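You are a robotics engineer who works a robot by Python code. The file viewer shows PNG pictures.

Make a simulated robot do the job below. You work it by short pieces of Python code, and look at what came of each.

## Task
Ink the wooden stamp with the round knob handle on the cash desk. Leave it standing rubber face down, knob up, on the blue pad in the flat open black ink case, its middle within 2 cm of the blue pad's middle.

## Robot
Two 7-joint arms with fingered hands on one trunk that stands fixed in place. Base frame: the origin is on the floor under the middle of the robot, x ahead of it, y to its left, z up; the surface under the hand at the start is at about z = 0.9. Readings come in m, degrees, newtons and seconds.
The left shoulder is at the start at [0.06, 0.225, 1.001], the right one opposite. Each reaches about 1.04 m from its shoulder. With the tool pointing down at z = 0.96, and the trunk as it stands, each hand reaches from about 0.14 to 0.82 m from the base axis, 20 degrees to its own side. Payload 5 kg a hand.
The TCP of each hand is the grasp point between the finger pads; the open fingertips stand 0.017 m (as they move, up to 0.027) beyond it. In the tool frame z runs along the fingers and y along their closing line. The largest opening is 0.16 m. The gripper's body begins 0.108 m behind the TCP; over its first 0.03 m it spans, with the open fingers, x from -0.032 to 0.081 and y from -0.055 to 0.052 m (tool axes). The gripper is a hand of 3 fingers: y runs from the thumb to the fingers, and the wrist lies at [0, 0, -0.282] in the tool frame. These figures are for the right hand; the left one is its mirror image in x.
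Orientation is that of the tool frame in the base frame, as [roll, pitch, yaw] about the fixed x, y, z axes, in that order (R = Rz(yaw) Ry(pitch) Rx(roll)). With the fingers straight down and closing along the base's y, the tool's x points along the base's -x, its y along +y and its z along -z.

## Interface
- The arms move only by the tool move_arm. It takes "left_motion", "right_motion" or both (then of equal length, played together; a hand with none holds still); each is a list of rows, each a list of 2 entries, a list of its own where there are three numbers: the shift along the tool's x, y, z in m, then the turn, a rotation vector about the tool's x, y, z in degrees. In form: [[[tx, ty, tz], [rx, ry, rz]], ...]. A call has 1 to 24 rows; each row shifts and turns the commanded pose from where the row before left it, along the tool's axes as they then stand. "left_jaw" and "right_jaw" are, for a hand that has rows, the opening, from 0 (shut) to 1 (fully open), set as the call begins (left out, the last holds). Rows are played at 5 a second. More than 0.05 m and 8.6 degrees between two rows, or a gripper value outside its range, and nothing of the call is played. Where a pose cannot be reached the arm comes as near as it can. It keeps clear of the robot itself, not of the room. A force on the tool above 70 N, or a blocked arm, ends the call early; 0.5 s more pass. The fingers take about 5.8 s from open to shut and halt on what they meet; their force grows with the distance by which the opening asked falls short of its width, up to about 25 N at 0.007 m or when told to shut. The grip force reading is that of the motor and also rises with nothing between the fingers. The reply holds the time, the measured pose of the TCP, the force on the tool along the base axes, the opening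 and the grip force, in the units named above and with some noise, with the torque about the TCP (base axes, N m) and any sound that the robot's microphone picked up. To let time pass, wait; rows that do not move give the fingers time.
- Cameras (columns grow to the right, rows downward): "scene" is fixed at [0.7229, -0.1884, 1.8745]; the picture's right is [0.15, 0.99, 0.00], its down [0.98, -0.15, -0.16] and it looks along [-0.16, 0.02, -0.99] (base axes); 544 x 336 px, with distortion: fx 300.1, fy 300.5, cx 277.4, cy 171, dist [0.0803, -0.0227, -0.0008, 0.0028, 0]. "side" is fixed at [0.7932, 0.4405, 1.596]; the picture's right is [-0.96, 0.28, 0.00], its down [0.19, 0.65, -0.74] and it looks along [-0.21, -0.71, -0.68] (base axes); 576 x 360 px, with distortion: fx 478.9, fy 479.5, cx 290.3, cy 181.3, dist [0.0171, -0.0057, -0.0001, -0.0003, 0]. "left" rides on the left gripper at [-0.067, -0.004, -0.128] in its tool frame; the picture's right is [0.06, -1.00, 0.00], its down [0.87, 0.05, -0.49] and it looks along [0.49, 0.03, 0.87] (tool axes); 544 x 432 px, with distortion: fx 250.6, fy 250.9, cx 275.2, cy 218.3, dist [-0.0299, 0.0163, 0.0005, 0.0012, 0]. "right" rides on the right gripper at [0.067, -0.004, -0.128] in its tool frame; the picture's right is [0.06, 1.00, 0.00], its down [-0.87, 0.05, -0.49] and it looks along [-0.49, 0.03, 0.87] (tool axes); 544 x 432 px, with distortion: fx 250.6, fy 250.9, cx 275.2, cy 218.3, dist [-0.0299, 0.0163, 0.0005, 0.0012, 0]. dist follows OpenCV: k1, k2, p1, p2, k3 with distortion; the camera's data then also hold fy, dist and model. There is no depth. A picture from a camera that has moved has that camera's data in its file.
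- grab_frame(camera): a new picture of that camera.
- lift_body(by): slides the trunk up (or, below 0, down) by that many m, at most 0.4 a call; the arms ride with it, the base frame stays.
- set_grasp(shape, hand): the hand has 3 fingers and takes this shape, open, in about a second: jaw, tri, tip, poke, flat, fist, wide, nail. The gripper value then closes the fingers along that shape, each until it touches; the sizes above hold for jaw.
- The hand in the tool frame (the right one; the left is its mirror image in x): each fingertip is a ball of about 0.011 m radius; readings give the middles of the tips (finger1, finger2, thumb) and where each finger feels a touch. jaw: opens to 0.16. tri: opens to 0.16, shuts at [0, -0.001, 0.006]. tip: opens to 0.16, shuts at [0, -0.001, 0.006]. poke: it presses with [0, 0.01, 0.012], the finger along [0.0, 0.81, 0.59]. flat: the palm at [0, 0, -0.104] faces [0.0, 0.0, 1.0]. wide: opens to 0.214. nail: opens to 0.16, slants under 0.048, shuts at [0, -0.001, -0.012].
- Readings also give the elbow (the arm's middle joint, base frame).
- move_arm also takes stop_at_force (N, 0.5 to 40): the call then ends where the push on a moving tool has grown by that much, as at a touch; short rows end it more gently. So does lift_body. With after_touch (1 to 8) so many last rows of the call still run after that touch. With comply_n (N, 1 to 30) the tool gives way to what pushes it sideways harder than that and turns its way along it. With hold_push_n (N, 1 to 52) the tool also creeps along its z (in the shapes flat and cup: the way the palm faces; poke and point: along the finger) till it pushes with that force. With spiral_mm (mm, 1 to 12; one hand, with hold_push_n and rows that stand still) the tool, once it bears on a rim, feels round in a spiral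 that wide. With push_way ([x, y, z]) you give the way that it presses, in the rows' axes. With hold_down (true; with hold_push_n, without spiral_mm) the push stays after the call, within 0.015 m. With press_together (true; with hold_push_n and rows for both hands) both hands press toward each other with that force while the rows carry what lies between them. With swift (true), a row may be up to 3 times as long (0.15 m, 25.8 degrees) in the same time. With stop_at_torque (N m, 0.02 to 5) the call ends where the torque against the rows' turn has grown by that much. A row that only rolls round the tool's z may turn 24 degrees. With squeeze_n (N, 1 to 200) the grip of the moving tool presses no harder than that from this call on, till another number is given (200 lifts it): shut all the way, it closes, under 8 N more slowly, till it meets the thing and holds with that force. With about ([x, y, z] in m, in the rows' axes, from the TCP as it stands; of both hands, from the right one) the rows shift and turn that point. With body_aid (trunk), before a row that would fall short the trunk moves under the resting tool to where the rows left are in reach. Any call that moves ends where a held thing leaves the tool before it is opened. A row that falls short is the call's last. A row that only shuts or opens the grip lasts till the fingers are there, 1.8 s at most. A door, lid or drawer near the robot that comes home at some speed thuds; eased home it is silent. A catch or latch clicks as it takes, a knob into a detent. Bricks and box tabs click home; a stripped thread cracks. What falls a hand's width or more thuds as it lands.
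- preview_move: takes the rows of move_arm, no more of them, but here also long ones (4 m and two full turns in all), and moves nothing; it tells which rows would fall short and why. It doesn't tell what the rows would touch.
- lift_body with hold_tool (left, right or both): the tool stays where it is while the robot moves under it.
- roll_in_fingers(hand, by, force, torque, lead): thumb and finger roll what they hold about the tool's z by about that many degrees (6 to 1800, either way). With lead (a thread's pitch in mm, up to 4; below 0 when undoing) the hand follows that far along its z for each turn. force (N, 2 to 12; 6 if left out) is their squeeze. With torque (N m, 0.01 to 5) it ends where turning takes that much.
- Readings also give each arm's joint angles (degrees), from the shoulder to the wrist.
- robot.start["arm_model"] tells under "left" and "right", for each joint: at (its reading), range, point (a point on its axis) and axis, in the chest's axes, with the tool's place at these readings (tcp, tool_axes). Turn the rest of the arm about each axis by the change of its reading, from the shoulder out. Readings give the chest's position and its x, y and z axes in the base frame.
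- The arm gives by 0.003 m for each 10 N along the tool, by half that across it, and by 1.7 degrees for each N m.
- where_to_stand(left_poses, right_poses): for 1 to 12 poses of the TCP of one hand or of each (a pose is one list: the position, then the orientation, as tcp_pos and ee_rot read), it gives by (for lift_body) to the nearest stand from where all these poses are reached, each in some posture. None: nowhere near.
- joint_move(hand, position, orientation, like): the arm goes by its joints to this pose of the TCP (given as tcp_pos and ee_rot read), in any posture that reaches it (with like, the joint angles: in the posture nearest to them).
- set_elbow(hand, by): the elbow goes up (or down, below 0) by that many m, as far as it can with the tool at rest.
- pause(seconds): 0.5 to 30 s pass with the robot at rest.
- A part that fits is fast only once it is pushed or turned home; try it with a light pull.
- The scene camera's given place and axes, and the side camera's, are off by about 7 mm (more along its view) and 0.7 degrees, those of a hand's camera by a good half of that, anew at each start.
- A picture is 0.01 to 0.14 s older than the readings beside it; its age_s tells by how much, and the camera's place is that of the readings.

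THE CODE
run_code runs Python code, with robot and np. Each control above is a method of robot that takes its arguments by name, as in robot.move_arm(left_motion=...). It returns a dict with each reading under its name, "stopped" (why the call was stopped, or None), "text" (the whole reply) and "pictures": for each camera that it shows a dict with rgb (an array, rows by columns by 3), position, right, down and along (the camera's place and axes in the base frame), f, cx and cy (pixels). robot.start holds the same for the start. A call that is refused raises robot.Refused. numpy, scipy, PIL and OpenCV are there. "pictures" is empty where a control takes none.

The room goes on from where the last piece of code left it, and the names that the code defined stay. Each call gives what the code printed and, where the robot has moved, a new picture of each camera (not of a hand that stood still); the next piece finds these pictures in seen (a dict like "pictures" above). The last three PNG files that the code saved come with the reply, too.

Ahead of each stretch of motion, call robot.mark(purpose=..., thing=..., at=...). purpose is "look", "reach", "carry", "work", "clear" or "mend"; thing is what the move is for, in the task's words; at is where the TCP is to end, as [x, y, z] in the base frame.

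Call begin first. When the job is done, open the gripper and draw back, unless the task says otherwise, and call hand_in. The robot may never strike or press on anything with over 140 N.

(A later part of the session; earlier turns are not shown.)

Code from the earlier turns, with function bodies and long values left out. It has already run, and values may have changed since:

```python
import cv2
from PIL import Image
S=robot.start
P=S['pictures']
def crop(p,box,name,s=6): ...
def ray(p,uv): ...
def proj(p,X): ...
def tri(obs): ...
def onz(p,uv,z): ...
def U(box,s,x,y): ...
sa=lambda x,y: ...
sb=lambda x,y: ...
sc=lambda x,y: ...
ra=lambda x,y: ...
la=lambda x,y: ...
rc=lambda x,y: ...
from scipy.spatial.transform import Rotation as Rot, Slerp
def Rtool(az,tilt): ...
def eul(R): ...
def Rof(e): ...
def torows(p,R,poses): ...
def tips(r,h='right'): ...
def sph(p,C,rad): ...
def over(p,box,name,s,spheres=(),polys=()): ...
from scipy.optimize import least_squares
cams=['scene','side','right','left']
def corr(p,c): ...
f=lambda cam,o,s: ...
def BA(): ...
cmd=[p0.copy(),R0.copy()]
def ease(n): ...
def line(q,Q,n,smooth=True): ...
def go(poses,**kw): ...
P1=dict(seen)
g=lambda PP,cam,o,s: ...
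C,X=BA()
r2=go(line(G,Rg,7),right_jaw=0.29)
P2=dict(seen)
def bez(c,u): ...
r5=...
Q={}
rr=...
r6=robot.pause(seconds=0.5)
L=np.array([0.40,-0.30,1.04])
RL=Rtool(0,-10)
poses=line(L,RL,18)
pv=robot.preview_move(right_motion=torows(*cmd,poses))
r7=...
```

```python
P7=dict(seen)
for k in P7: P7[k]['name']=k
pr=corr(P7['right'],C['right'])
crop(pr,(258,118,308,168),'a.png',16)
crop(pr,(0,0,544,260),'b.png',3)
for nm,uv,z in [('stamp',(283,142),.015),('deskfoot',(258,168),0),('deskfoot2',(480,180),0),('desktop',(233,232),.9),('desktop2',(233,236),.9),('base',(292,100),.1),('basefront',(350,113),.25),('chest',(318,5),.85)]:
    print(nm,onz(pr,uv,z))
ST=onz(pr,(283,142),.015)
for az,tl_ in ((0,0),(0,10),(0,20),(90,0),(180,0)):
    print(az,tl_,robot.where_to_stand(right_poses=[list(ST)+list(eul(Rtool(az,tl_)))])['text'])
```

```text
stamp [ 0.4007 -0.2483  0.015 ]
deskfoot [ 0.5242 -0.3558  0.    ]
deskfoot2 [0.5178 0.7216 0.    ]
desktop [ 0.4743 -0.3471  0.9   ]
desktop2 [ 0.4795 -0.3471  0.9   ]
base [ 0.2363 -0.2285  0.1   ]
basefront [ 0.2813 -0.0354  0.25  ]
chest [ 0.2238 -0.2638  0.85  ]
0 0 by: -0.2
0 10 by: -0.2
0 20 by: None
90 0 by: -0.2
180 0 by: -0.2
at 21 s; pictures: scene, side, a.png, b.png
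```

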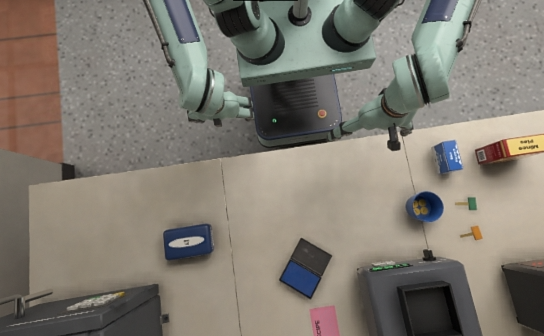

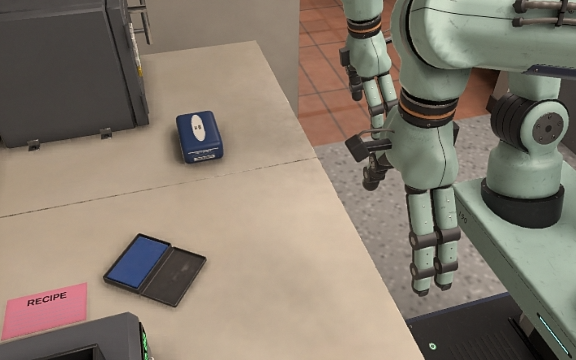

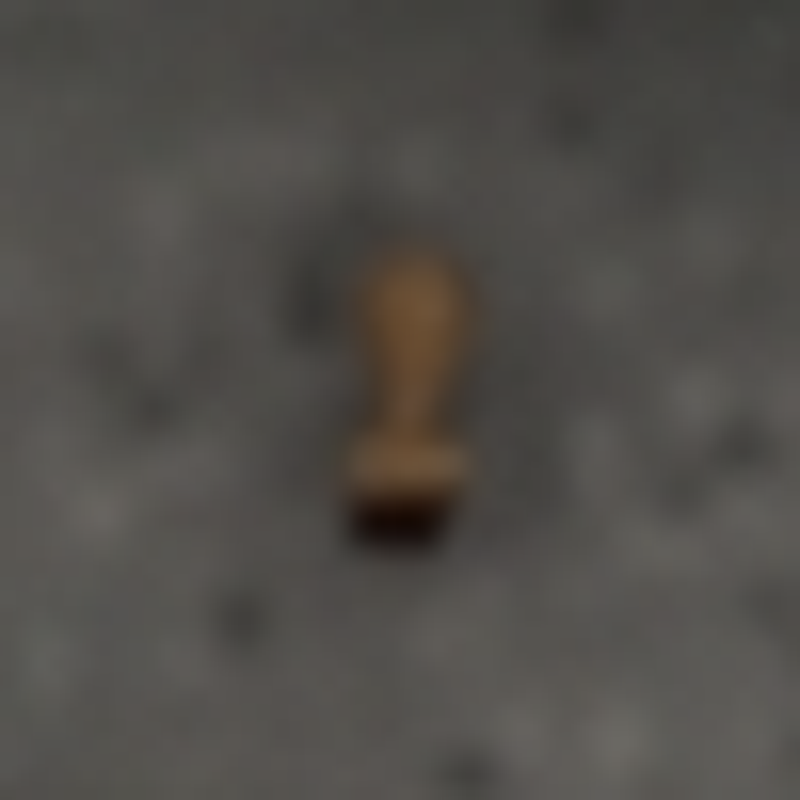

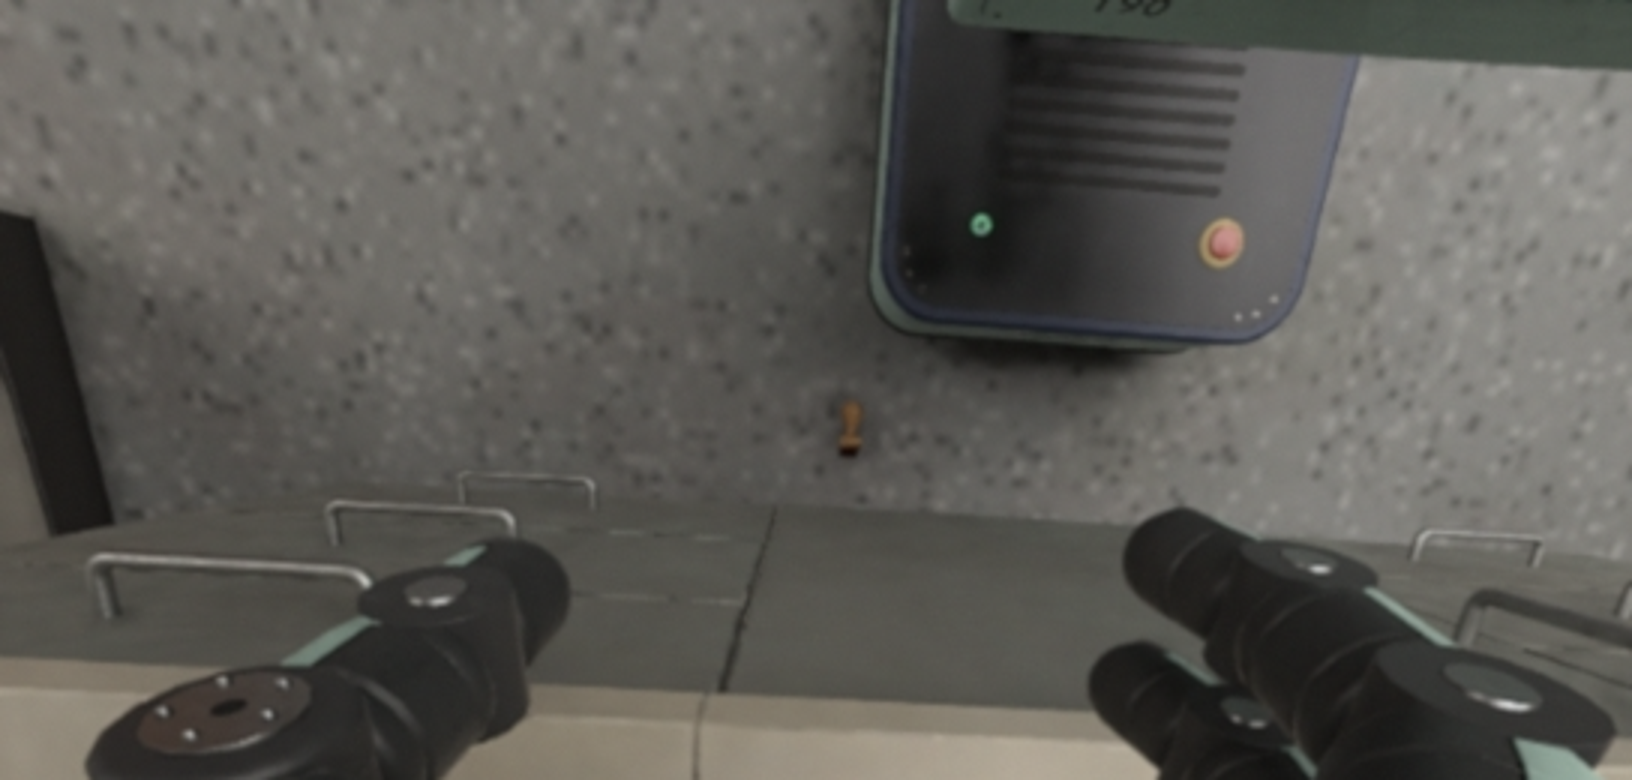

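```python
AM=S['arm_model']
def fk(q,h='right',cz=1.0):
    m=AM[h];R=np.eye(3);t=np.zeros(3);pts=[];axs=[]
    for i in range(7):
        p=np.array(m['point'][i]);a=np.array(m['axis'][i]);a=a/np.linalg.norm(a)
        pts.append(R@p+t);axs.append(R@a)
        Ri=Rot.from_rotvec(a*np.radians(q[i]-m['at'][i])).as_matrix()
        t=R@(p-Ri@p)+t;R=R@Ri
    o=np.array([0,0,cz])
    return R@np.array(m['tcp'])+t+o,R@np.array(m['tool_axes']).T,np.array(pts)+o,np.array(axs)
for r in (r2,r5,r7):
    a,b,c,_=fk(r['right_joint angles']);print(a.round(4),r['right_tcp_pos'],eul(b).round(1),c[3].round(3),r['right_elbow'])
cQ={c:corr(Q[c],C[c]) for c in cams}
s3=g(cQ,'scene',(0,0),3);l2=g(cQ,'left',(0,0),2)
print('chest top FL',tri([s3(1127,172),l2(415,570)]),'bottom FL',tri([s3(1115,203),l2(425,528)]),'bottom FR',tri([l2(822,510),(pr,(317,7))]))
rng=np.array(AM['right']['range'])
def ik(p,R,q0,cz,ey=None,h='right'):
    def f(q):
        a,b,c,_=fk(q,h,cz)
        r=list((a-p)*100)+list(Rot.from_matrix(b.T@R).as_rotvec()*30)
        r+=list((q-np.array(q0))*1e-3)
        if ey is not None: r.append((c[3][1]-ey)*10)
        return r
    s=least_squares(f,np.clip(q0,rng[:,0]+1.1,rng[:,1]-1.1),bounds=(rng[:,0]+1,rng[:,1]-1))
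    return s.x,np.linalg.norm(s.fun[:6])
q7=np.array(r7['right_joint angles'])
for cz in (0.8,0.72,0.62):
    for ey in (-.35,-.45,-.5,-.55):
        q,e=ik(np.array([.425,-.25,.04]),Rtool(0,14),[20,100,30,80,-30,30,-100],cz,ey)
        c=fk(q,cz=cz)[2]
        print(cz,ey,q.round(0),round(e,2),c[3].round(2),c[4].round(2),c[5].round(2))
for t_ in (10,14,18,22): print(t_,robot.where_to_stand(right_poses=[[.425,-.25,.04]+list(eul(Rtool(0,t_)))])['text'])
```

```text
[ 0.5129 -0.2039  0.9652] [0.512, -0.2047, 0.9658] [179.7  35.  157.8] [ 0.129 -0.337  1.381] [0.1288, -0.3388, 1.3827]
[ 0.714  -0.1765  1.0409] [0.7144, -0.1764, 1.0418] [-179.9   35.  -175.1] [ 0.236 -0.331  1.348] [0.2354, -0.3296, 1.3479]
[ 0.399  -0.3     1.0401] [0.4005, -0.2997, 1.0398] [ 179.7  -10.2 -179.9] [ 0.104 -0.359  1.378] [0.1021, -0.3593, 1.3769]
chest top FL (array([0.1818, 0.2467, 0.8217]), [0.0012, 0.0012]) bottom FL (array([0.1857, 0.2512, 0.7516]), [0.003, 0.003]) bottom FR (array([ 0.1882, -0.2522,  0.7554]), [0.0002, 0.0002])
0.8 -0.35 [  25.   99.   -7.   94.   20.  -40. -114.] 0.0 [ 0.41 -0.35  0.65] [ 0.42 -0.33  0.53] [ 0.36 -0.25  0.31]
0.8 -0.45 [  47.  100.   12.   95.   33.  -48. -150.] 0.0 [ 0.33 -0.45  0.61] [ 0.36 -0.4   0.5 ] [ 0.36 -0.25  0.31]
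0.8 -0.5 [  62.  105.   26.   95.   38.  -56. -171.] 0.02 [ 0.25 -0.48  0.56] [ 0.3  -0.43  0.47] [ 0.36 -0.25  0.31]
0.8 -0.55 [  62.  105.   26.   95.   38.  -56. -171.] 0.06 [ 0.25 -0.48  0.56] [ 0.3  -0.43  0.47] [ 0.36 -0.25  0.31]
0.72 -0.35 [  20.   88.   -8.  109.   21.  -44. -109.] 0.0 [ 0.44 -0.35  0.65] [ 0.43 -0.32  0.53] [ 0.36 -0.25  0.31]
0.72 -0.45 [  39.   89.    9.  109.   35.  -51. -139.] 0.0 [ 0.38 -0.45  0.61] [ 0.39 -0.4   0.5 ] [ 0.36 -0.25  0.31]
0.72 -0.5 [  53.   93.   21.  109.   41.  -59. -157.] 0.0 [ 0.31 -0.5   0.56] [ 0.34 -0.43  0.47] [ 0.36 -0.25  0.31]
0.72 -0.55 [  65.   98.   31.  109.   44.  -66. -171.] 0.03 [ 0.24 -0.52  0.52] [ 0.29 -0.45  0.43] [ 0.36 -0.25  0.31]
0.62 -0.35 [  15.   75.   -8.  124.   24.  -45. -107.] 0.0 [ 0.44 -0.35  0.64] [ 0.44 -0.32  0.53] [ 0.36 -0.25  0.31]
0.62 -0.45 [  34.   76.    9.  124.   39.  -53. -134.] 0.0 [ 0.39 -0.45  0.6 ] [ 0.4  -0.39  0.5 ] [ 0.36 -0.25  0.31]
0.62 -0.5 [  45.   79.   20.  124.   46.  -60. -147.] 0.0 [ 0.35 -0.5   0.57] [ 0.37 -0.43  0.47] [ 0.36 -0.25  0.31]
0.62 -0.55 [  64.   89.   36.  124.   54.  -75. -166.] 0.0 [ 0.26 -0.55  0.48] [ 0.31 -0.46  0.41] [ 0.36 -0.25  0.31]
10 by: -0.2
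14 by: -0.2
18 by: -0.2
22 by: -0.2
at 21 s; pictures: scene, side
```

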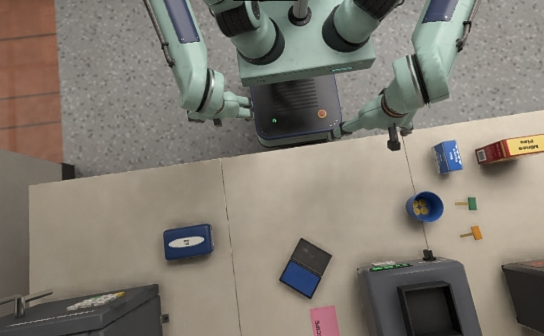

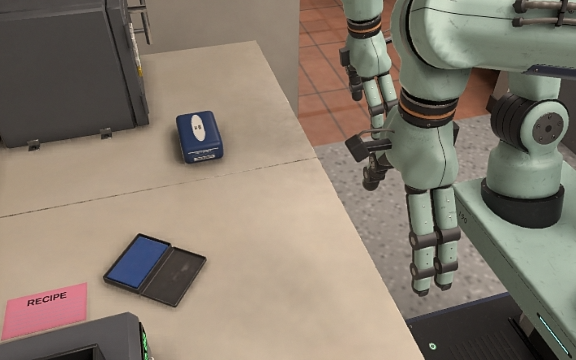

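```python
def ikx(p,R,q0,cz,ex):
    def f(q):
        a,b,c,_=fk(q,'right',cz)
        return list((a-p)*100)+list(Rot.from_matrix(b.T@R).as_rotvec()*30)+list((q-np.array(q0))*2e-3)+[max(0,c[3][0]-ex)*20]
    s=least_squares(f,np.clip(q0,rng[:,0]+1.1,rng[:,1]-1.1),bounds=(rng[:,0]+1,rng[:,1]-1))
    return s.x,np.linalg.norm(s.fun[:6])
for ex in (1,0.30):
    q=q7.copy();print('ex',ex)
    for z in np.arange(.84,.03,-.05):
        u=np.clip((.35-z)/.31,0,1);v=np.clip((.84-z)/.1,0,1)
        p=np.array([.40-.06*v+.085*u,-.3-.08*v+.13*u,z]);R=Rtool(0,-10+10*v+14*u)
        q,e=ikx(p,R,q,.8,ex);c=fk(q,cz=.8)[2]
        print(p.round(2),q.round(0),round(e,2),c[3].round(2),c[5].round(2))
```

```text
ex 1
[ 0.4  -0.3   0.84] [   5.    1.   11.  108.  -50.  101. -110.] 0.0 [ 0.1  -0.36  1.18] [ 0.45 -0.3   1.12]
[ 0.37 -0.34  0.79] [   8.   -6.    5.  120.  -45.   84. -109.] 0.0 [ 0.06 -0.36  1.18] [ 0.39 -0.34  1.07]
[ 0.34 -0.38  0.74] [  12.  -11.   -2.  130.  -42.   68. -110.] 0.0 [ 0.02 -0.36  1.18] [ 0.34 -0.38  1.02]
[ 0.34 -0.38  0.69] [  13.   -7.   -3.  135.  -42.   57. -105.] 0.0 [ 0.05 -0.36  1.18] [ 0.34 -0.38  0.97]
[ 0.34 -0.38  0.64] [ 15.  -1.  -5. 139. -43.  46. -99.] 0.0 [ 0.09 -0.37  1.17] [ 0.34 -0.38  0.92]
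[ 0.34 -0.38  0.59] [ 16.   6.  -7. 141. -46.  35. -91.] 0.0 [ 0.14 -0.39  1.16] [ 0.34 -0.38  0.87]
[ 0.34 -0.38  0.54] [ 15.  14. -12. 142. -53.  24. -80.] 0.0 [ 0.19 -0.4   1.14] [ 0.34 -0.38  0.82]
[ 0.34 -0.38  0.49] [  8.  24. -24. 142. -58.  11. -68.] 0.0 [ 0.25 -0.39  1.12] [ 0.34 -0.38  0.77]
[ 0.34 -0.38  0.44] [  24.   31.   -8.  141. -104.   15.  -25.] 0.01 [ 0.28 -0.43  1.07] [ 0.34 -0.38  0.72]
[ 0.34 -0.38  0.39] [  35.   40.    1.  138. -124.   23.  -12.] 0.0 [ 0.29 -0.48  1.01] [ 0.34 -0.38  0.67]
[ 0.34 -0.38  0.34] [  41.   48.    5.  135. -135.   29.   -7.] 0.0 [ 0.31 -0.5   0.95] [ 0.34 -0.38  0.62]
[ 0.36 -0.35  0.29] [  44.   58.    9.  131. -146.   37.   -2.] 0.0 [ 0.32 -0.52  0.89] [ 0.34 -0.35  0.57]
[ 0.37 -0.33  0.24] [  45.   67.   11.  126. -154.   42.    1.] 0.0 [ 0.34 -0.52  0.82] [ 0.35 -0.33  0.52]
[ 0.38 -0.31  0.19] [  46.   75.   11.  120. -160.   46.    3.] 0.0 [ 0.34 -0.51  0.76] [ 0.35 -0.31  0.47]
[ 0.4  -0.29  0.14] [  56.   86.   21.  113. -163.   55.  -12.] 0.02 [ 0.3  -0.53  0.68] [ 0.35 -0.29  0.42]
[ 0.41 -0.27  0.09] [  55.   94.   20.  103. -163.   52.  -13.] 0.97 [ 0.3  -0.5   0.63] [ 0.37 -0.27  0.37]
[ 0.43 -0.25  0.04] [  50.  100.   18.   92. -163.   47.   -8.] 1.71 [ 0.32 -0.46  0.6 ] [ 0.38 -0.25  0.32]
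ex 0.3
[ 0.4  -0.3   0.84] [   5.    1.   11.  108.  -50.  101. -110.] 0.0 [ 0.1  -0.36  1.18] [ 0.45 -0.3   1.12]
[ 0.37 -0.34  0.79] [   8.   -6.    5.  120.  -45.   84. -109.] 0.0 [ 0.06 -0.36  1.18] [ 0.39 -0.34  1.07]
[ 0.34 -0.38  0.74] [  12.  -11.   -2.  130.  -42.   68. -110.] 0.0 [ 0.02 -0.36  1.18] [ 0.34 -0.38  1.02]
[ 0.34 -0.38  0.69] [  13.   -7.   -3.  135.  -42.   57. -105.] 0.0 [ 0.05 -0.36  1.18] [ 0.34 -0.38  0.97]
[ 0.34 -0.38  0.64] [ 15.  -1.  -5. 139. -43.  46. -99.] 0.0 [ 0.09 -0.37  1.17] [ 0.34 -0.38  0.92]
[ 0.34 -0.38  0.59] [ 16.   6.  -7. 141. -46.  35. -91.] 0.0 [ 0.14 -0.39  1.16] [ 0.34 -0.38  0.87]
[ 0.34 -0.38  0.54] [ 15.  14. -12. 142. -53.  24. -80.] 0.0 [ 0.19 -0.4   1.14] [ 0.34 -0.38  0.82]
[ 0.34 -0.38  0.49] [  8.  24. -24. 142. -58.  11. -68.] 0.0 [ 0.25 -0.39  1.12] [ 0.34 -0.38  0.77]
[ 0.34 -0.38  0.44] [  24.   31.   -8.  141. -104.   15.  -25.] 0.01 [ 0.28 -0.43  1.07] [ 0.34 -0.38  0.72]
[ 0.34 -0.38  0.39] [  35.   40.    1.  138. -124.   23.  -12.] 0.0 [ 0.29 -0.48  1.01] [ 0.34 -0.38  0.67]
[ 0.34 -0.38  0.34] [  44.   49.    9.  135. -134.   31.  -11.] 0.0 [ 0.3  -0.51  0.95] [ 0.34 -0.38  0.62]
[ 0.36 -0.35  0.29] [  50.   59.   16.  131. -143.   42.  -11.] 0.0 [ 0.3  -0.54  0.87] [ 0.34 -0.35  0.57]
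[ 0.37 -0.33  0.24] [  54.   69.   19.  126. -151.   49.  -12.] 0.0 [ 0.3  -0.55  0.8 ] [ 0.35 -0.33  0.52]
[ 0.38 -0.31  0.19] [  55.   78.   20.  120. -158.   53.  -12.] 0.0 [ 0.3  -0.54  0.74] [ 0.35 -0.31  0.47]
[ 0.4  -0.29  0.14] [  57.   87.   21.  113. -163.   55.  -14.] 0.0 [ 0.29 -0.53  0.67] [ 0.35 -0.29  0.42]
[ 0.41 -0.27  0.09] [  55.   94.   21.  103. -163.   52.  -13.] 0.97 [ 0.3  -0.5   0.63] [ 0.37 -0.27  0.37]
[ 0.43 -0.25  0.04] [  52.  101.   20.   92. -163.   48.  -12.] 1.72 [ 0.31 -0.47  0.59] [ 0.38 -0.25  0.32]
at 21 s; pictures: none, as the robot has not moved
```

```python
def body(q,cz):
    a,R,c,ax=fk(q,cz=cz);B=[]
    for i,j,r in((1,3,.07),(3,4,.07),(4,5,.07)):
        for u in np.linspace(0,1,6): B.append((c[i]*(1-u)+c[j]*u,r))
    for t,r in(([0,0,-.21],.045),([0,0,-.135],.055),([.067,0,-.128],.025),([0,.07,-.03],.03),([0,-.07,-.03],.02),([0,0,0],.03)): B.append((a+R@t,r))
    return B
def boxd(p,lo,hi): return np.linalg.norm(np.maximum(0,np.maximum(np.array(lo)-p,p-np.array(hi))))
def clear(q,cz):
    B=body(q,cz)
    d=min(min(boxd(p,[.478,-1,.86],[1.3,1,.9]),boxd(p,[.505,-1,0],[1.3,1,.9]),boxd(p,[.465,-1,0],[1.3,-.55,.9]))-r for p,r in B)
    b=min(boxd(p,[-.3,-.16,0],[.22,.16,.25])-r for p,r in B)
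    b=min(np.hypot(max(0,boxd(p[:2],[-.3,-.15],[.21,.15])-.075),max(0,p[2]-.25))-r for p,r in B)
    ch=min(boxd(p,[-.1,-.255,cz-.25],[.19,.255,cz-.175])-r for p,r in B[5:])
    return np.round([d,b,ch],3)
A=np.array([.32,-.40,.56]);qA,e=ikx(A,Rtool(0,0),[16,6,-7,141,-46,35,-91],.8,1);print(qA.round(0),e)
Bp=np.array([.34,-.38,.32]);qB,e=ikx(Bp,Rtool(0,0),[46,52,12,134,40,-35,-150],.8,.31);print(qB.round(0),e)
Cp=np.array([.40,-.26,.15]);qC,e=ikx(Cp,Rtool(0,10),[48,85,12,115,35,-50,-150],.8,.34);print(qC.round(0),e)
for q0,q1 in((qA,qB),(qB,qC),(qA,qC)):
    print()
    for u in np.linspace(0,1,9):
        q=q0+(q1-q0)*u;a,R,c,_=fk(q,cz=.8);print(a.round(2),R[:,2].round(2),c[3].round(2),clear(q,.8))
```

```text
[ 20.   9. -11. 143. -49.  27. -89.] 0.000214673434169654
[  42.   51.    5.  133.   57.  -30. -171.] 0.02924597185051478
[  48.   86.   16.  115.   44.  -55. -152.] 0.000298890317946393

[ 0.32 -0.4   0.56] [-0.  0. -1.] [ 0.15 -0.4   1.15] [0.089 0.336 0.12 ]
[ 0.34 -0.37  0.54] [ 0.04  0.1  -0.99] [ 0.18 -0.41  1.14] [0.084 0.309 0.127]
[ 0.36 -0.35  0.51] [ 0.09  0.17 -0.98] [ 0.21 -0.42  1.12] [0.084 0.287 0.132]
[ 0.38 -0.35  0.48] [ 0.14  0.2  -0.97] [ 0.24 -0.44  1.09] [0.084 0.27  0.137]
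[ 0.4  -0.35  0.45] [ 0.18  0.2  -0.96] [ 0.26 -0.45  1.07] [0.075 0.254 0.142]
[ 0.4  -0.35  0.42] [ 0.19  0.16 -0.97] [ 0.28 -0.47  1.04] [0.072 0.234 0.147]
[ 0.4  -0.36  0.39] [ 0.17  0.11 -0.98] [ 0.29 -0.48  1.  ] [0.072 0.206 0.145]
[ 0.37 -0.37  0.35] [ 0.11  0.05 -0.99] [ 0.31 -0.5   0.97] [0.069 0.172 0.135]
[ 0.34 -0.38  0.32] [ 0. -0. -1.] [ 0.31 -0.51  0.93] [0.07  0.135 0.125]

[ 0.34 -0.38  0.32] [ 0. -0. -1.] [ 0.31 -0.51  0.93] [0.07  0.135 0.125]
[ 0.35 -0.37  0.3 ] [ 0.01 -0.01 -1.  ] [ 0.32 -0.51  0.9 ] [0.063 0.12  0.123]
[ 0.36 -0.36  0.27] [ 0.03 -0.01 -1.  ] [ 0.33 -0.52  0.87] [0.059 0.107 0.12 ]
[ 0.36 -0.35  0.25] [ 0.04 -0.01 -1.  ] [ 0.34 -0.52  0.84] [0.058 0.096 0.116]
[ 0.37 -0.33  0.23] [ 0.07 -0.01 -1.  ] [ 0.34 -0.51  0.81] [0.057 0.09  0.115]
[ 0.38 -0.32  0.21] [ 0.09 -0.01 -1.  ] [ 0.34 -0.51  0.78] [0.057 0.087 0.116]
[ 0.39 -0.3   0.19] [ 0.12 -0.01 -0.99] [ 0.34 -0.51  0.75] [0.058 0.084 0.118]
[ 0.39 -0.28  0.17] [ 0.14 -0.   -0.99] [ 0.34 -0.5   0.72] [0.061 0.071 0.118]
[ 0.4  -0.26  0.15] [ 0.17  0.   -0.98] [ 0.34 -0.5   0.69] [0.067 0.051 0.12 ]

[ 0.32 -0.4   0.56] [-0.  0. -1.] [ 0.15 -0.4   1.15] [0.089 0.336 0.12 ]
[ 0.36 -0.37  0.52] [ 0.06  0.11 -0.99] [ 0.21 -0.42  1.12] [0.075 0.3   0.142]
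[ 0.4  -0.34  0.47] [ 0.12  0.19 -0.97] [ 0.26 -0.44  1.08] [0.062 0.268 0.153]
[ 0.44 -0.32  0.42] [ 0.2   0.23 -0.95] [ 0.3  -0.46  1.03] [0.037 0.242 0.165]
[ 0.46 -0.31  0.37] [ 0.26  0.24 -0.94] [ 0.33 -0.47  0.97] [0.013 0.213 0.162]
[ 0.47 -0.3   0.31] [ 0.31  0.21 -0.93] [ 0.35 -0.49  0.9 ] [0.002 0.184 0.151]
[ 0.47 -0.29  0.26] [ 0.31  0.14 -0.94] [ 0.36 -0.5   0.83] [0.008 0.155 0.136]
[ 0.44 -0.28  0.2 ] [ 0.27  0.07 -0.96] [ 0.35 -0.5   0.76] [0.032 0.104 0.128]
[ 0.4  -0.26  0.15] [ 0.17  0.   -0.98] [ 0.34 -0.5   0.69] [0.067 0.051 0.12 ]
at 21 s; pictures: none, as the robot has not moved
```

```python
A=np.array([.28,-.44,.76])
poses=line(A,Rtool(0,-3),14)
dz=np.diff(np.r_[0,ease(14)])*0.09
lm=[[[0,0,-float(d)],[0,0,0]] for d in dz]
pv=robot.preview_move(right_motion=torows(*cmd,poses),left_motion=lm);print(pv['text'])
def show(r): print('\n'.join(l for l in r['text'].split('\n') if not l.startswith('left') or 'tcp' in l))
if 'every row' in pv['text']:
    robot.mark(purpose='mend',thing='wooden stamp fallen to the floor',at=[0.39,-0.27,0.16])
    r8=go(poses,left_motion=lm,right_jaw=0.45)
    print(r8['left_tcp_pos'],clear(r8['right_joint angles'],1.0),clear(r8['right_joint angles'],.8))
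    if not r8['stopped'] and r8['left_tcp_pos'][2]>1.2 and clear(r8['right_joint angles'],.8)[0]>.04:
        r9=robot.lift_body(by=-0.2);show(r9)
        cmd[0]=cmd[0]+[0,0,-.2]
```

```text
every row is in reach
left fingertips at the last pose, as now bent (base frame): [[0.543, 0.159, 1.208], [0.513, 0.159, 1.208], [0.528, -0.024, 1.209]]
right fingertips at the last pose, as now bent (base frame): [[0.264, -0.375, 0.754], [0.294, -0.375, 0.753], [0.279, -0.509, 0.755]]
t: 24.1
right_tcp_pos: [0.2786, -0.4407, 0.76]
right_ee_rot: [180.0, -3.1, 180.0]
right_ft_force: [-0.1, -0.2, 0.1]
right_ft_torque: [0.0, -0.03, 0.0]
right_opening: 0.0717
right_grasp_force: 0.1
right_shape: jaw
right_fingertips: [[0.0143, 0.0461, 0.0068], [-0.0151, 0.0463, 0.0062], [0.0005, -0.0488, 0.006]]
right_joint angles: [26.4, 6.8, -13.1, 142.3, -46.6, 29.8, -101.6]
right_elbow: [0.1343, -0.4015, 1.3534]
right joints allow a turn about the tool's z of: [360.0, -70.0]
trunk travel left (down, up): [-0.389, 0.201]
chest position: [0.001, -0.0003, 1.0007]
chest axes: [[1.0, 0.0, 0.0], [0.0, 1.0, 0.0001], [0.0, -0.0001, 1.0]]
cmd [ 0.28 -0.44  0.76] [-180.   -3. -180.]
[0.5285, 0.0672, 1.2137] [0.137 0.526 0.117] [0.115 0.344 0.117]
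t: 27.1
left_tcp_pos: [0.5286, 0.0664, 1.014]
right_tcp_pos: [0.2784, -0.4403, 0.5599]
right_ee_rot: [-179.9, -3.1, -179.9]
right_ft_force: [-0.3, 0.1, -0.8]
right_ft_torque: [0.0, 0.02, -0.01]
right_opening: 0.0717
right_grasp_force: 0.1
right_shape: jaw
right_fingertips: [[0.0143, 0.0461, 0.0068], [-0.0151, 0.0463, 0.0062], [0.0005, -0.0488, 0.006]]
right_joint angles: [28.0, 6.6, -11.3, 142.3, -47.1, 30.1, -101.4]
right_elbow: [0.1302, -0.4036, 1.1546]
trunk travel left (down, up): [-0.189, 0.401]
chest position: [-0.0005, -0.0004, 0.8008]
chest axes: [[1.0, 0.0, -0.0002], [0.0, 1.0, 0.0001], [0.0002, -0.0001, 1.0]]
at 27 s; pictures: scene, right, left, side
```

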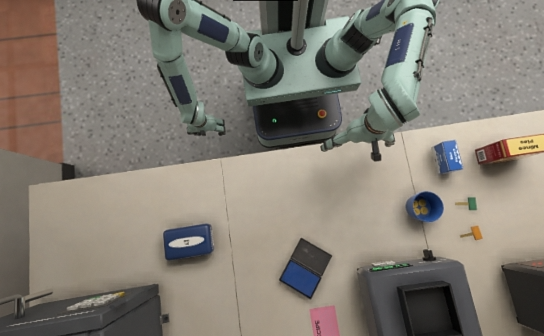

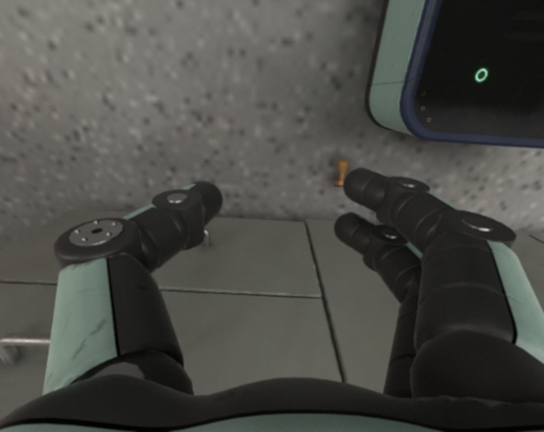

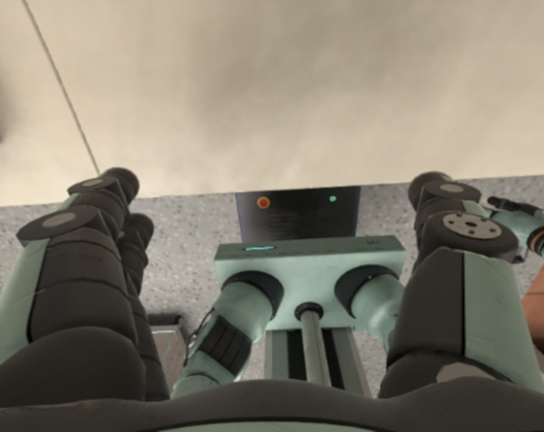

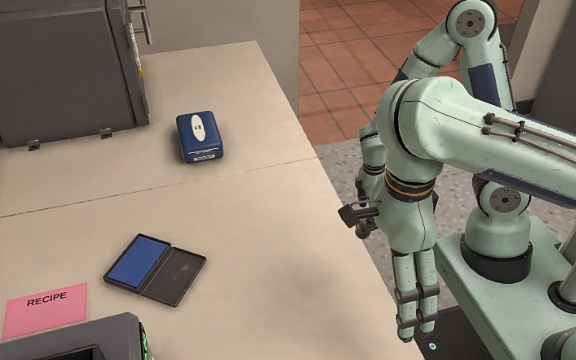

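```python
P9=dict(seen);p9=corr(P9['right'],C['right']);p7=corr(P7['right'],C['right'])
crop(p9,(315,145,375,205),'a.png',14)
print('seam foot',tri([(p7,(258,168.5)),(p9,(304.5,220))]),'drawer1',tri([(p7,(255,179.5)),(p9,(312,250))]),'drawer2',tri([(p7,(249,200)),(p9,(323,296))]))
print('knob',tri([(p7,(283.4,137.2)),(p9,(342.5,166))]))
q9=np.array(r9['right_joint angles'])
for Cp,RC in(([.385,-.27,.16],Rtool(0,10)),([.37,-.29,.17],Rtool(0,6))):
  qC,e=ikx(np.array(Cp),RC,[48,85,12,115,45,-50,-150],.8,.325);print(qC.round(0),e)
  for u in np.linspace(0,1,11):
    q=q9+(qC-q9)*u;a,R,c,_=fk(q,cz=.8);print(a.round(2),R[:,2].round(2),c[3].round(2),clear(q,.8))
```

```text
seam foot (array([ 0.5101, -0.3504,  0.1105]), [0.001, 0.001]) drawer1 (array([ 0.5327, -0.3497,  0.2225]), [0.0082, 0.0082]) drawer2 (array([ 0.5773, -0.35  ,  0.3298]), [0.0231, 0.0231])
knob (array([ 0.3813, -0.2497,  0.0252]), [0.0018, 0.0018])
[  51.   84.   17.  118.   43.  -57. -152.] 0.00013971321562110723
[ 0.28 -0.44  0.56] [-0.05 -0.   -1.  ] [ 0.13 -0.4   1.15] [0.115 0.344 0.117]
[ 0.32 -0.42  0.52] [ 0.01  0.08 -1.  ] [ 0.18 -0.42  1.13] [0.1   0.315 0.128]
[ 0.36 -0.4   0.49] [ 0.07  0.14 -0.99] [ 0.22 -0.44  1.1 ] [0.092 0.286 0.147]
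[ 0.39 -0.38  0.45] [ 0.14  0.19 -0.97] [ 0.25 -0.46  1.06] [0.08  0.258 0.167]
[ 0.41 -0.36  0.41] [ 0.2   0.21 -0.96] [ 0.28 -0.48  1.02] [0.06  0.231 0.171]
[ 0.43 -0.35  0.37] [ 0.25  0.21 -0.94] [ 0.3  -0.5   0.97] [0.04  0.205 0.161]
[ 0.45 -0.33  0.32] [ 0.29  0.19 -0.94] [ 0.32 -0.51  0.92] [0.029 0.18  0.149]
[ 0.45 -0.32  0.28] [ 0.3   0.15 -0.94] [ 0.33 -0.52  0.86] [0.028 0.155 0.133]
[ 0.44 -0.31  0.24] [ 0.29  0.1  -0.95] [ 0.33 -0.52  0.81] [0.038 0.131 0.12 ]
[ 0.42 -0.29  0.2 ] [ 0.25  0.05 -0.97] [ 0.33 -0.52  0.75] [0.059 0.096 0.113]
[ 0.38 -0.27  0.16] [ 0.17  0.   -0.98] [ 0.33 -0.51  0.7 ] [0.075 0.052 0.106]
[  50.   81.   16.  119.   48.  -53. -157.] 0.00022150187098040234
[ 0.28 -0.44  0.56] [-0.05 -0.   -1.  ] [ 0.13 -0.4   1.15] [0.115 0.344 0.117]
[ 0.32 -0.42  0.53] [ 0.01  0.08 -1.  ] [ 0.17 -0.42  1.13] [0.101 0.317 0.127]
[ 0.35 -0.4   0.49] [ 0.07  0.14 -0.99] [ 0.21 -0.44  1.1 ] [0.093 0.289 0.145]
[ 0.38 -0.38  0.45] [ 0.13  0.18 -0.97] [ 0.25 -0.46  1.07] [0.084 0.262 0.166]
[ 0.41 -0.37  0.42] [ 0.19  0.2  -0.96] [ 0.27 -0.48  1.03] [0.065 0.236 0.17 ]
[ 0.43 -0.35  0.37] [ 0.23  0.2  -0.95] [ 0.3  -0.5   0.98] [0.047 0.21  0.164]
[ 0.44 -0.34  0.33] [ 0.26  0.18 -0.95] [ 0.31 -0.51  0.93] [0.037 0.185 0.153]
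[ 0.44 -0.34  0.29] [ 0.27  0.14 -0.95] [ 0.33 -0.52  0.88] [0.037 0.159 0.14 ]
[ 0.43 -0.32  0.25] [ 0.25  0.09 -0.97] [ 0.33 -0.52  0.83] [0.049 0.131 0.125]
[ 0.4  -0.31  0.21] [ 0.19  0.04 -0.98] [ 0.33 -0.52  0.77] [0.062 0.103 0.116]
[ 0.37 -0.29  0.17] [ 0.1   0.   -0.99] [ 0.33 -0.52  0.72] [0.072 0.067 0.109]
at 27 s; pictures: a.png
```

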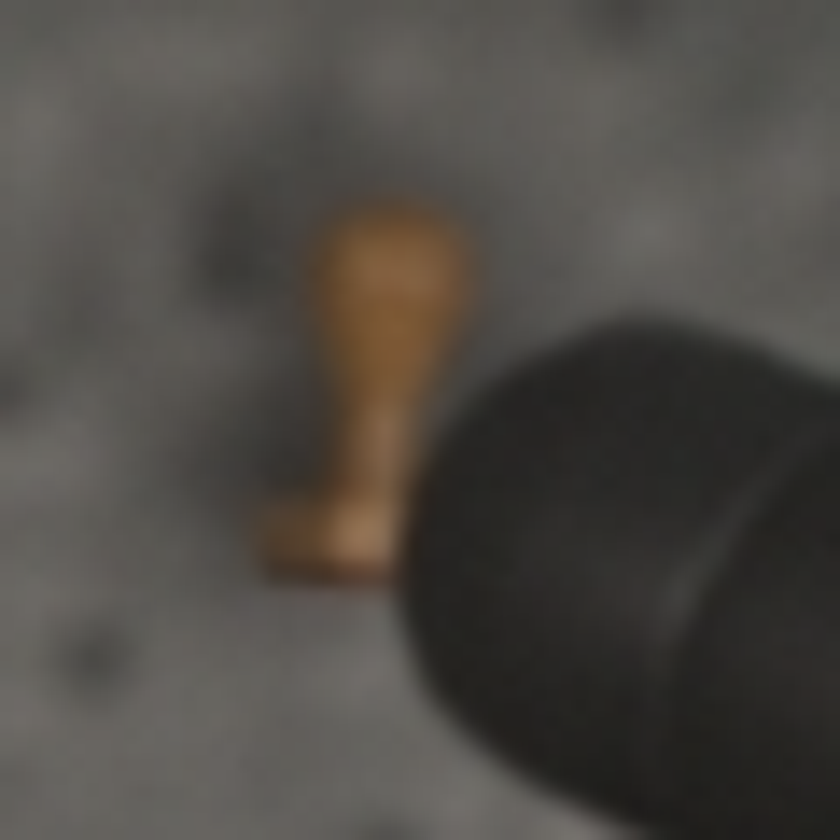

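```python
robot.mark(purpose='mend',thing='wooden stamp fallen to the floor',at=list(Cp))
r10=robot.joint_move(hand='right',position=list(Cp),orientation=eul(RC).tolist(),like=qC.tolist());show(r10)
cmd[:]=[np.array(Cp),RC]
print(clear(r10['right_joint angles'],r10['chest position'][2]))
```

```text
t: 32.5
left_tcp_pos: [0.5285, 0.0664, 1.0138]
right_tcp_pos: [0.3702, -0.2889, 0.1691]
right_ee_rot: [179.9, 6.1, 179.9]
right_ft_force: [0.4, 0.2, 0.0]
right_ft_torque: [0.0, 0.01, 0.01]
right_opening: 0.0717
right_grasp_force: 0.0
right_shape: jaw
right_fingertips: [[0.0143, 0.0461, 0.0068], [-0.0151, 0.0463, 0.0062], [0.0005, -0.0488, 0.006]]
right_joint angles: [46.0, 79.8, 11.7, 118.8, 44.4, -49.2, -151.9]
right_elbow: [0.3456, -0.5022, 0.7349]
trunk travel left (down, up): [-0.189, 0.401]
chest position: [-0.0005, -0.0004, 0.8009]
chest axes: [[1.0, 0.0, -0.0001], [0.0, 1.0, 0.0001], [0.0001, -0.0001, 1.0]]
[0.059 0.066 0.11 ]
at 33 s; pictures: scene, right, side
```

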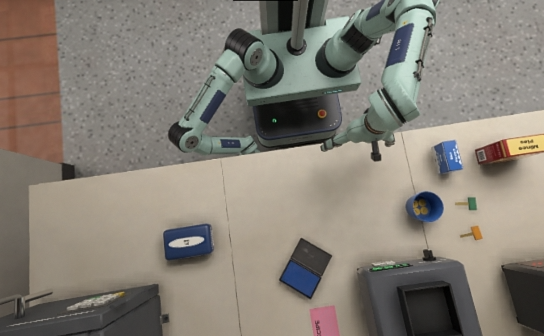

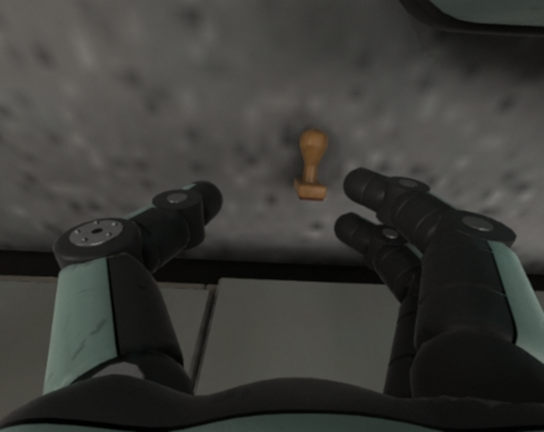

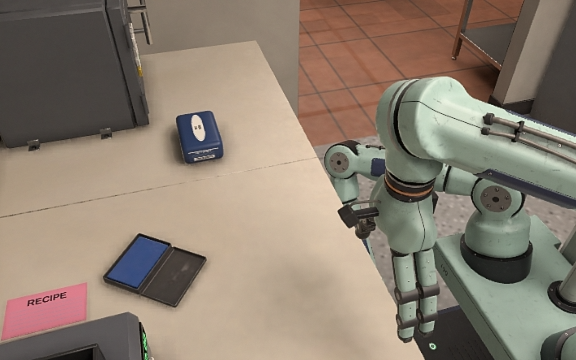

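```python
def avg(cam,n=4):
    ps=[robot.grab_frame(camera=cam)['pictures'][cam] for _ in range(n)]
    p=dict(ps[-1]);p['rgb']=np.mean([q['rgb'] for q in ps],0).round().astype(np.uint8);p['name']=cam
    return corr(p,C[cam])
p10=avg('right')
D=dict(L=.059,W=.028,T=.015,Tr=.003,Hk=.060,Rk=.015,Rn=.0072,Ht=.034)
def parts(D):
    bx=np.array([[x*D['L']/2,y*D['W']/2,z] for x in(-1,1) for y in(-1,1) for z in(D['Tr'],D['T'])])
    fil=.0015;cc=np.array([0,0,(D['Tr']+D['T'])/2])
    t=np.linspace(0,2*np.pi,24,endpoint=False);ring=lambda r,z:np.c_[r*np.cos(t),r*np.sin(t),z+0*t]
    ball=lambda r:np.vstack([ring(r*np.cos(a),r*np.sin(a)) for a in np.linspace(-1.57,1.57,13)])
    bx=np.vstack([b-np.sign(b-cc)*fil+ball(fil)[::3] for b in bx])
    rb=np.array([[x*(D['L']/2-.002),y*(D['W']/2-.002),z] for x in(-1,1) for y in(-1,1) for z in(0,D['Tr'])])
    return [bx,np.vstack([ring(D['Rn'],D['T']),ring(D['Rn'],D['Ht'])]),np.vstack([ring(D['Rn'],D['Ht']),ball(D['Rk'])+[0,0,D['Hk']]]),rb]
def wire(D,pos,R):
    out=[]
    rect=lambda z,i=0:np.array([[x*(D['L']/2-i),y*(D['W']/2-i),z] for x,y in((-1,-1),(-1,1),(1,1),(1,-1))])
    t=np.linspace(0,2*np.pi,24,endpoint=False);ring=lambda r,z:np.c_[r*np.cos(t),r*np.sin(t),z+0*t]
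    for q in(rect(D['T']),rect(D['Tr']),rect(0,.002),ring(D['Rn'],D['T']),ring(D['Rn'],D['Ht'])): out.append(q@R.T+pos)
    return [(pos+R[:,2]*D['Hk'],D['Rk'])],out
def bright(p,k=1.5):
    q=dict(p);q['rgb']=np.clip(p['rgb']*float(k),0,255).astype(np.uint8);return q
def sil(p,box,D,pos,R,s=6):
    m=np.zeros(((box[3]-box[1])*s,(box[2]-box[0])*s),np.uint8)
    for q in parts(D)[:3]:
        uv=((proj(p,q@R.T+pos)+.5-box[:2])*s-.5).astype(np.float32)
        cv2.fillConvexPoly(m,(cv2.convexHull(uv)*16).round().astype(np.int32),255,cv2.LINE_8,4)
    return cv2.GaussianBlur(cv2.resize(m.astype(np.float32)/255,None,fx=1/s,fy=1/s,interpolation=cv2.INTER_AREA),(0,0),.8)
def mask(p,box,th=.27):
    a=p['rgb'][box[1]:box[3],box[0]:box[2]].astype(np.float32);a=cv2.resize(a,None,fx=4,fy=4,interpolation=cv2.INTER_CUBIC)
    m=((a[...,0]-a[...,2])/(a[...,0]+a[...,2]+1)>th)&(a[...,0]>40)
    return cv2.GaussianBlur(cv2.resize(m.astype(np.float32),None,fx=.25,fy=.25,interpolation=cv2.INTER_AREA),(0,0),.8)
Rz=lambda a:Rot.from_euler('z',a,degrees=True).as_matrix();Ry=lambda a:Rot.from_euler('y',a,degrees=True).as_matrix()
views=[(corr(P['right'],C['right']),(385,95,475,170)),(corr(P['left'],C['left']),(445,90,540,170)),(corr(P1['right'],C['right']),(235,75,335,195)),(corr(P2['right'],C['right']),(240,80,322,240))]
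ms=[mask(p,b,.23) for p,b in views]
keys=['L','W','T','Tr','Hk','Rk','Rn','Ht']
def res(x):
    d=dict(zip(keys,x[:8]/1000));r=[]
    for i,((p,b),m) in enumerate(zip(views,ms)):
        e=x[11+3*i:14+3*i]
        r+=[(sil(p,b,d,np.array([.516,-.202,.9])+(np.r_[x[8:10],0]+e)/1000,Rz(x[10]))-m).ravel(),e*.7]
    return np.concatenate(r)
def GN(res,x,h=.3,it=10):
    x=np.array(x,float)
    for k in range(it):
        r=res(x);J=np.stack([(res(x+h*e)-res(x-h*e))/(2*h) for e in np.eye(len(x))],1)
        x-=np.linalg.solve(J.T@J+.02*np.eye(len(x)),J.T@r)
    return x,float((res(x)**2).sum())
x,c=GN(res,np.r_[[D[k]*1000 for k in keys],0,0,.6,np.zeros(12)])
print(dict(zip(keys,x[:8].round(1))),x[8:].round(1),c)
D=dict(zip(keys,x[:8]/1000))
over(views[3][0],(240,80,330,240),'a.png',7,*wire(D,np.array([.516,-.202,.9])+(np.r_[x[8:10],0]+x[20:23])/1000,Rz(x[10])))
crop(bright(p10),(275,120,350,210),'b.png',11)
```

```text
{'L': np.float64(61.0), 'W': np.float64(26.9), 'T': np.float64(15.9), 'Tr': np.float64(3.8), 'Hk': np.float64(59.7), 'Rk': np.float64(15.0), 'Rn': np.float64(4.4), 'Ht': np.float64(30.3)} [ 0.2 -0.1 -0.   0.7 -0.6  0.3  0.  -0.5 -0.3 -0.8  0.4  0.6  0.1  0.7
 -0.4] 177.27673708282757
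at 33 s; pictures: a.png, b.png
```

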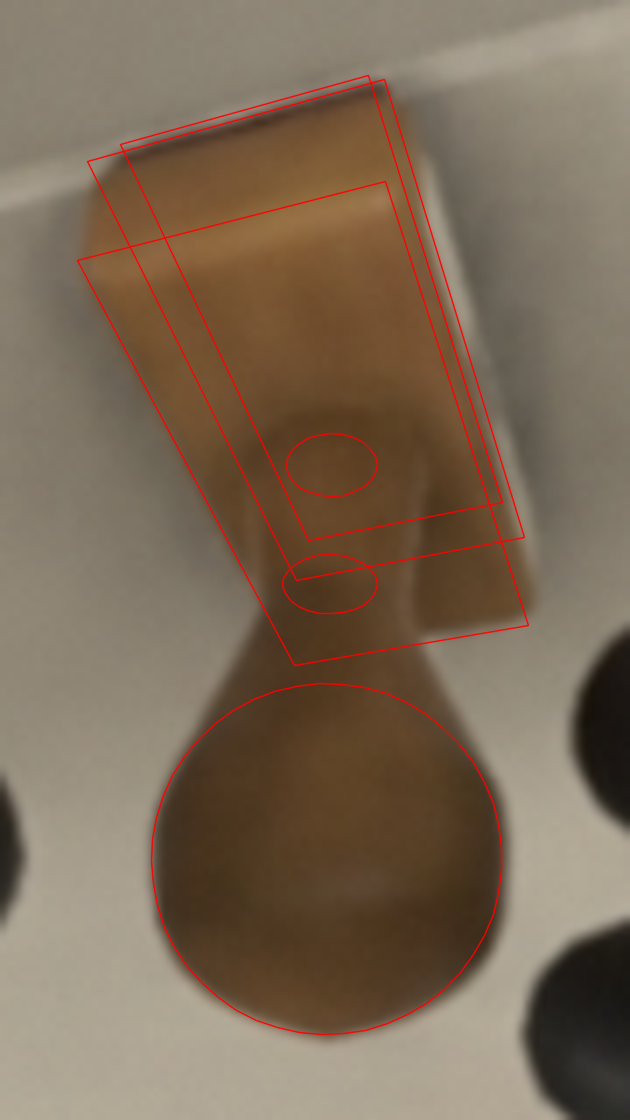

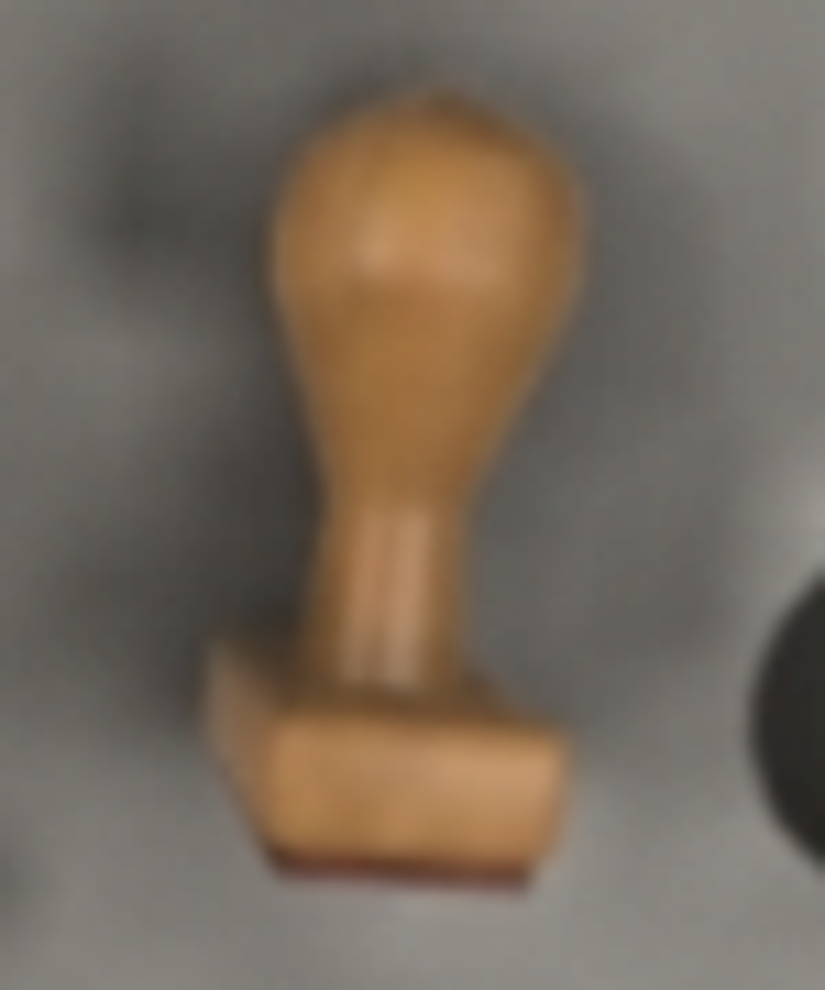

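```python
D.update(L=.060,W=.028,Rn=.0072,Ht=.036,T=.016,Tr=.0035)
def lying(x,D):
    al=np.arctan2(D['L']/2-.0005-D['Rk']*1.055,D['Hk']-D['T']+.001)
    R=Rz(x[2])@Ry(-90-np.degrees(al))
    kn=np.array([.38+x[0]/1000,-.25+x[1]/1000,D['Rk']])
    return kn-R[:,2]*D['Hk'],R
b10=(280,120,340,210);m10=mask(p10,b10,.17)
def res(x):
    d=dict(D);d['W']=x[3]/1000;d['Tr']=x[4]/1000
    return (sil(p10,b10,d,*lying(x,d))-m10).ravel()
x,c=GN(res,[0,0,0,28,1]);print(x,c)
pos,RS=lying(x,D);print(pos,RS.round(3))
over(bright(p10),(275,120,350,210),'b.png',11,*wire(D,pos,RS))
over(bright(p9),(315,145,375,205),'a.png',12,*wire(D,pos,RS))
```

```text
[ 2.48957213e+00  1.23903119e+00 -2.41301417e-02  2.83380760e+01
  9.09374415e-01] 44.553367614746094
[ 0.43953955 -0.248785    0.03246466] [[-0.293  0.    -0.956]
 [ 0.     1.     0.   ]
 [ 0.956  0.    -0.293]]
at 33 s; pictures: b.png, a.png
```

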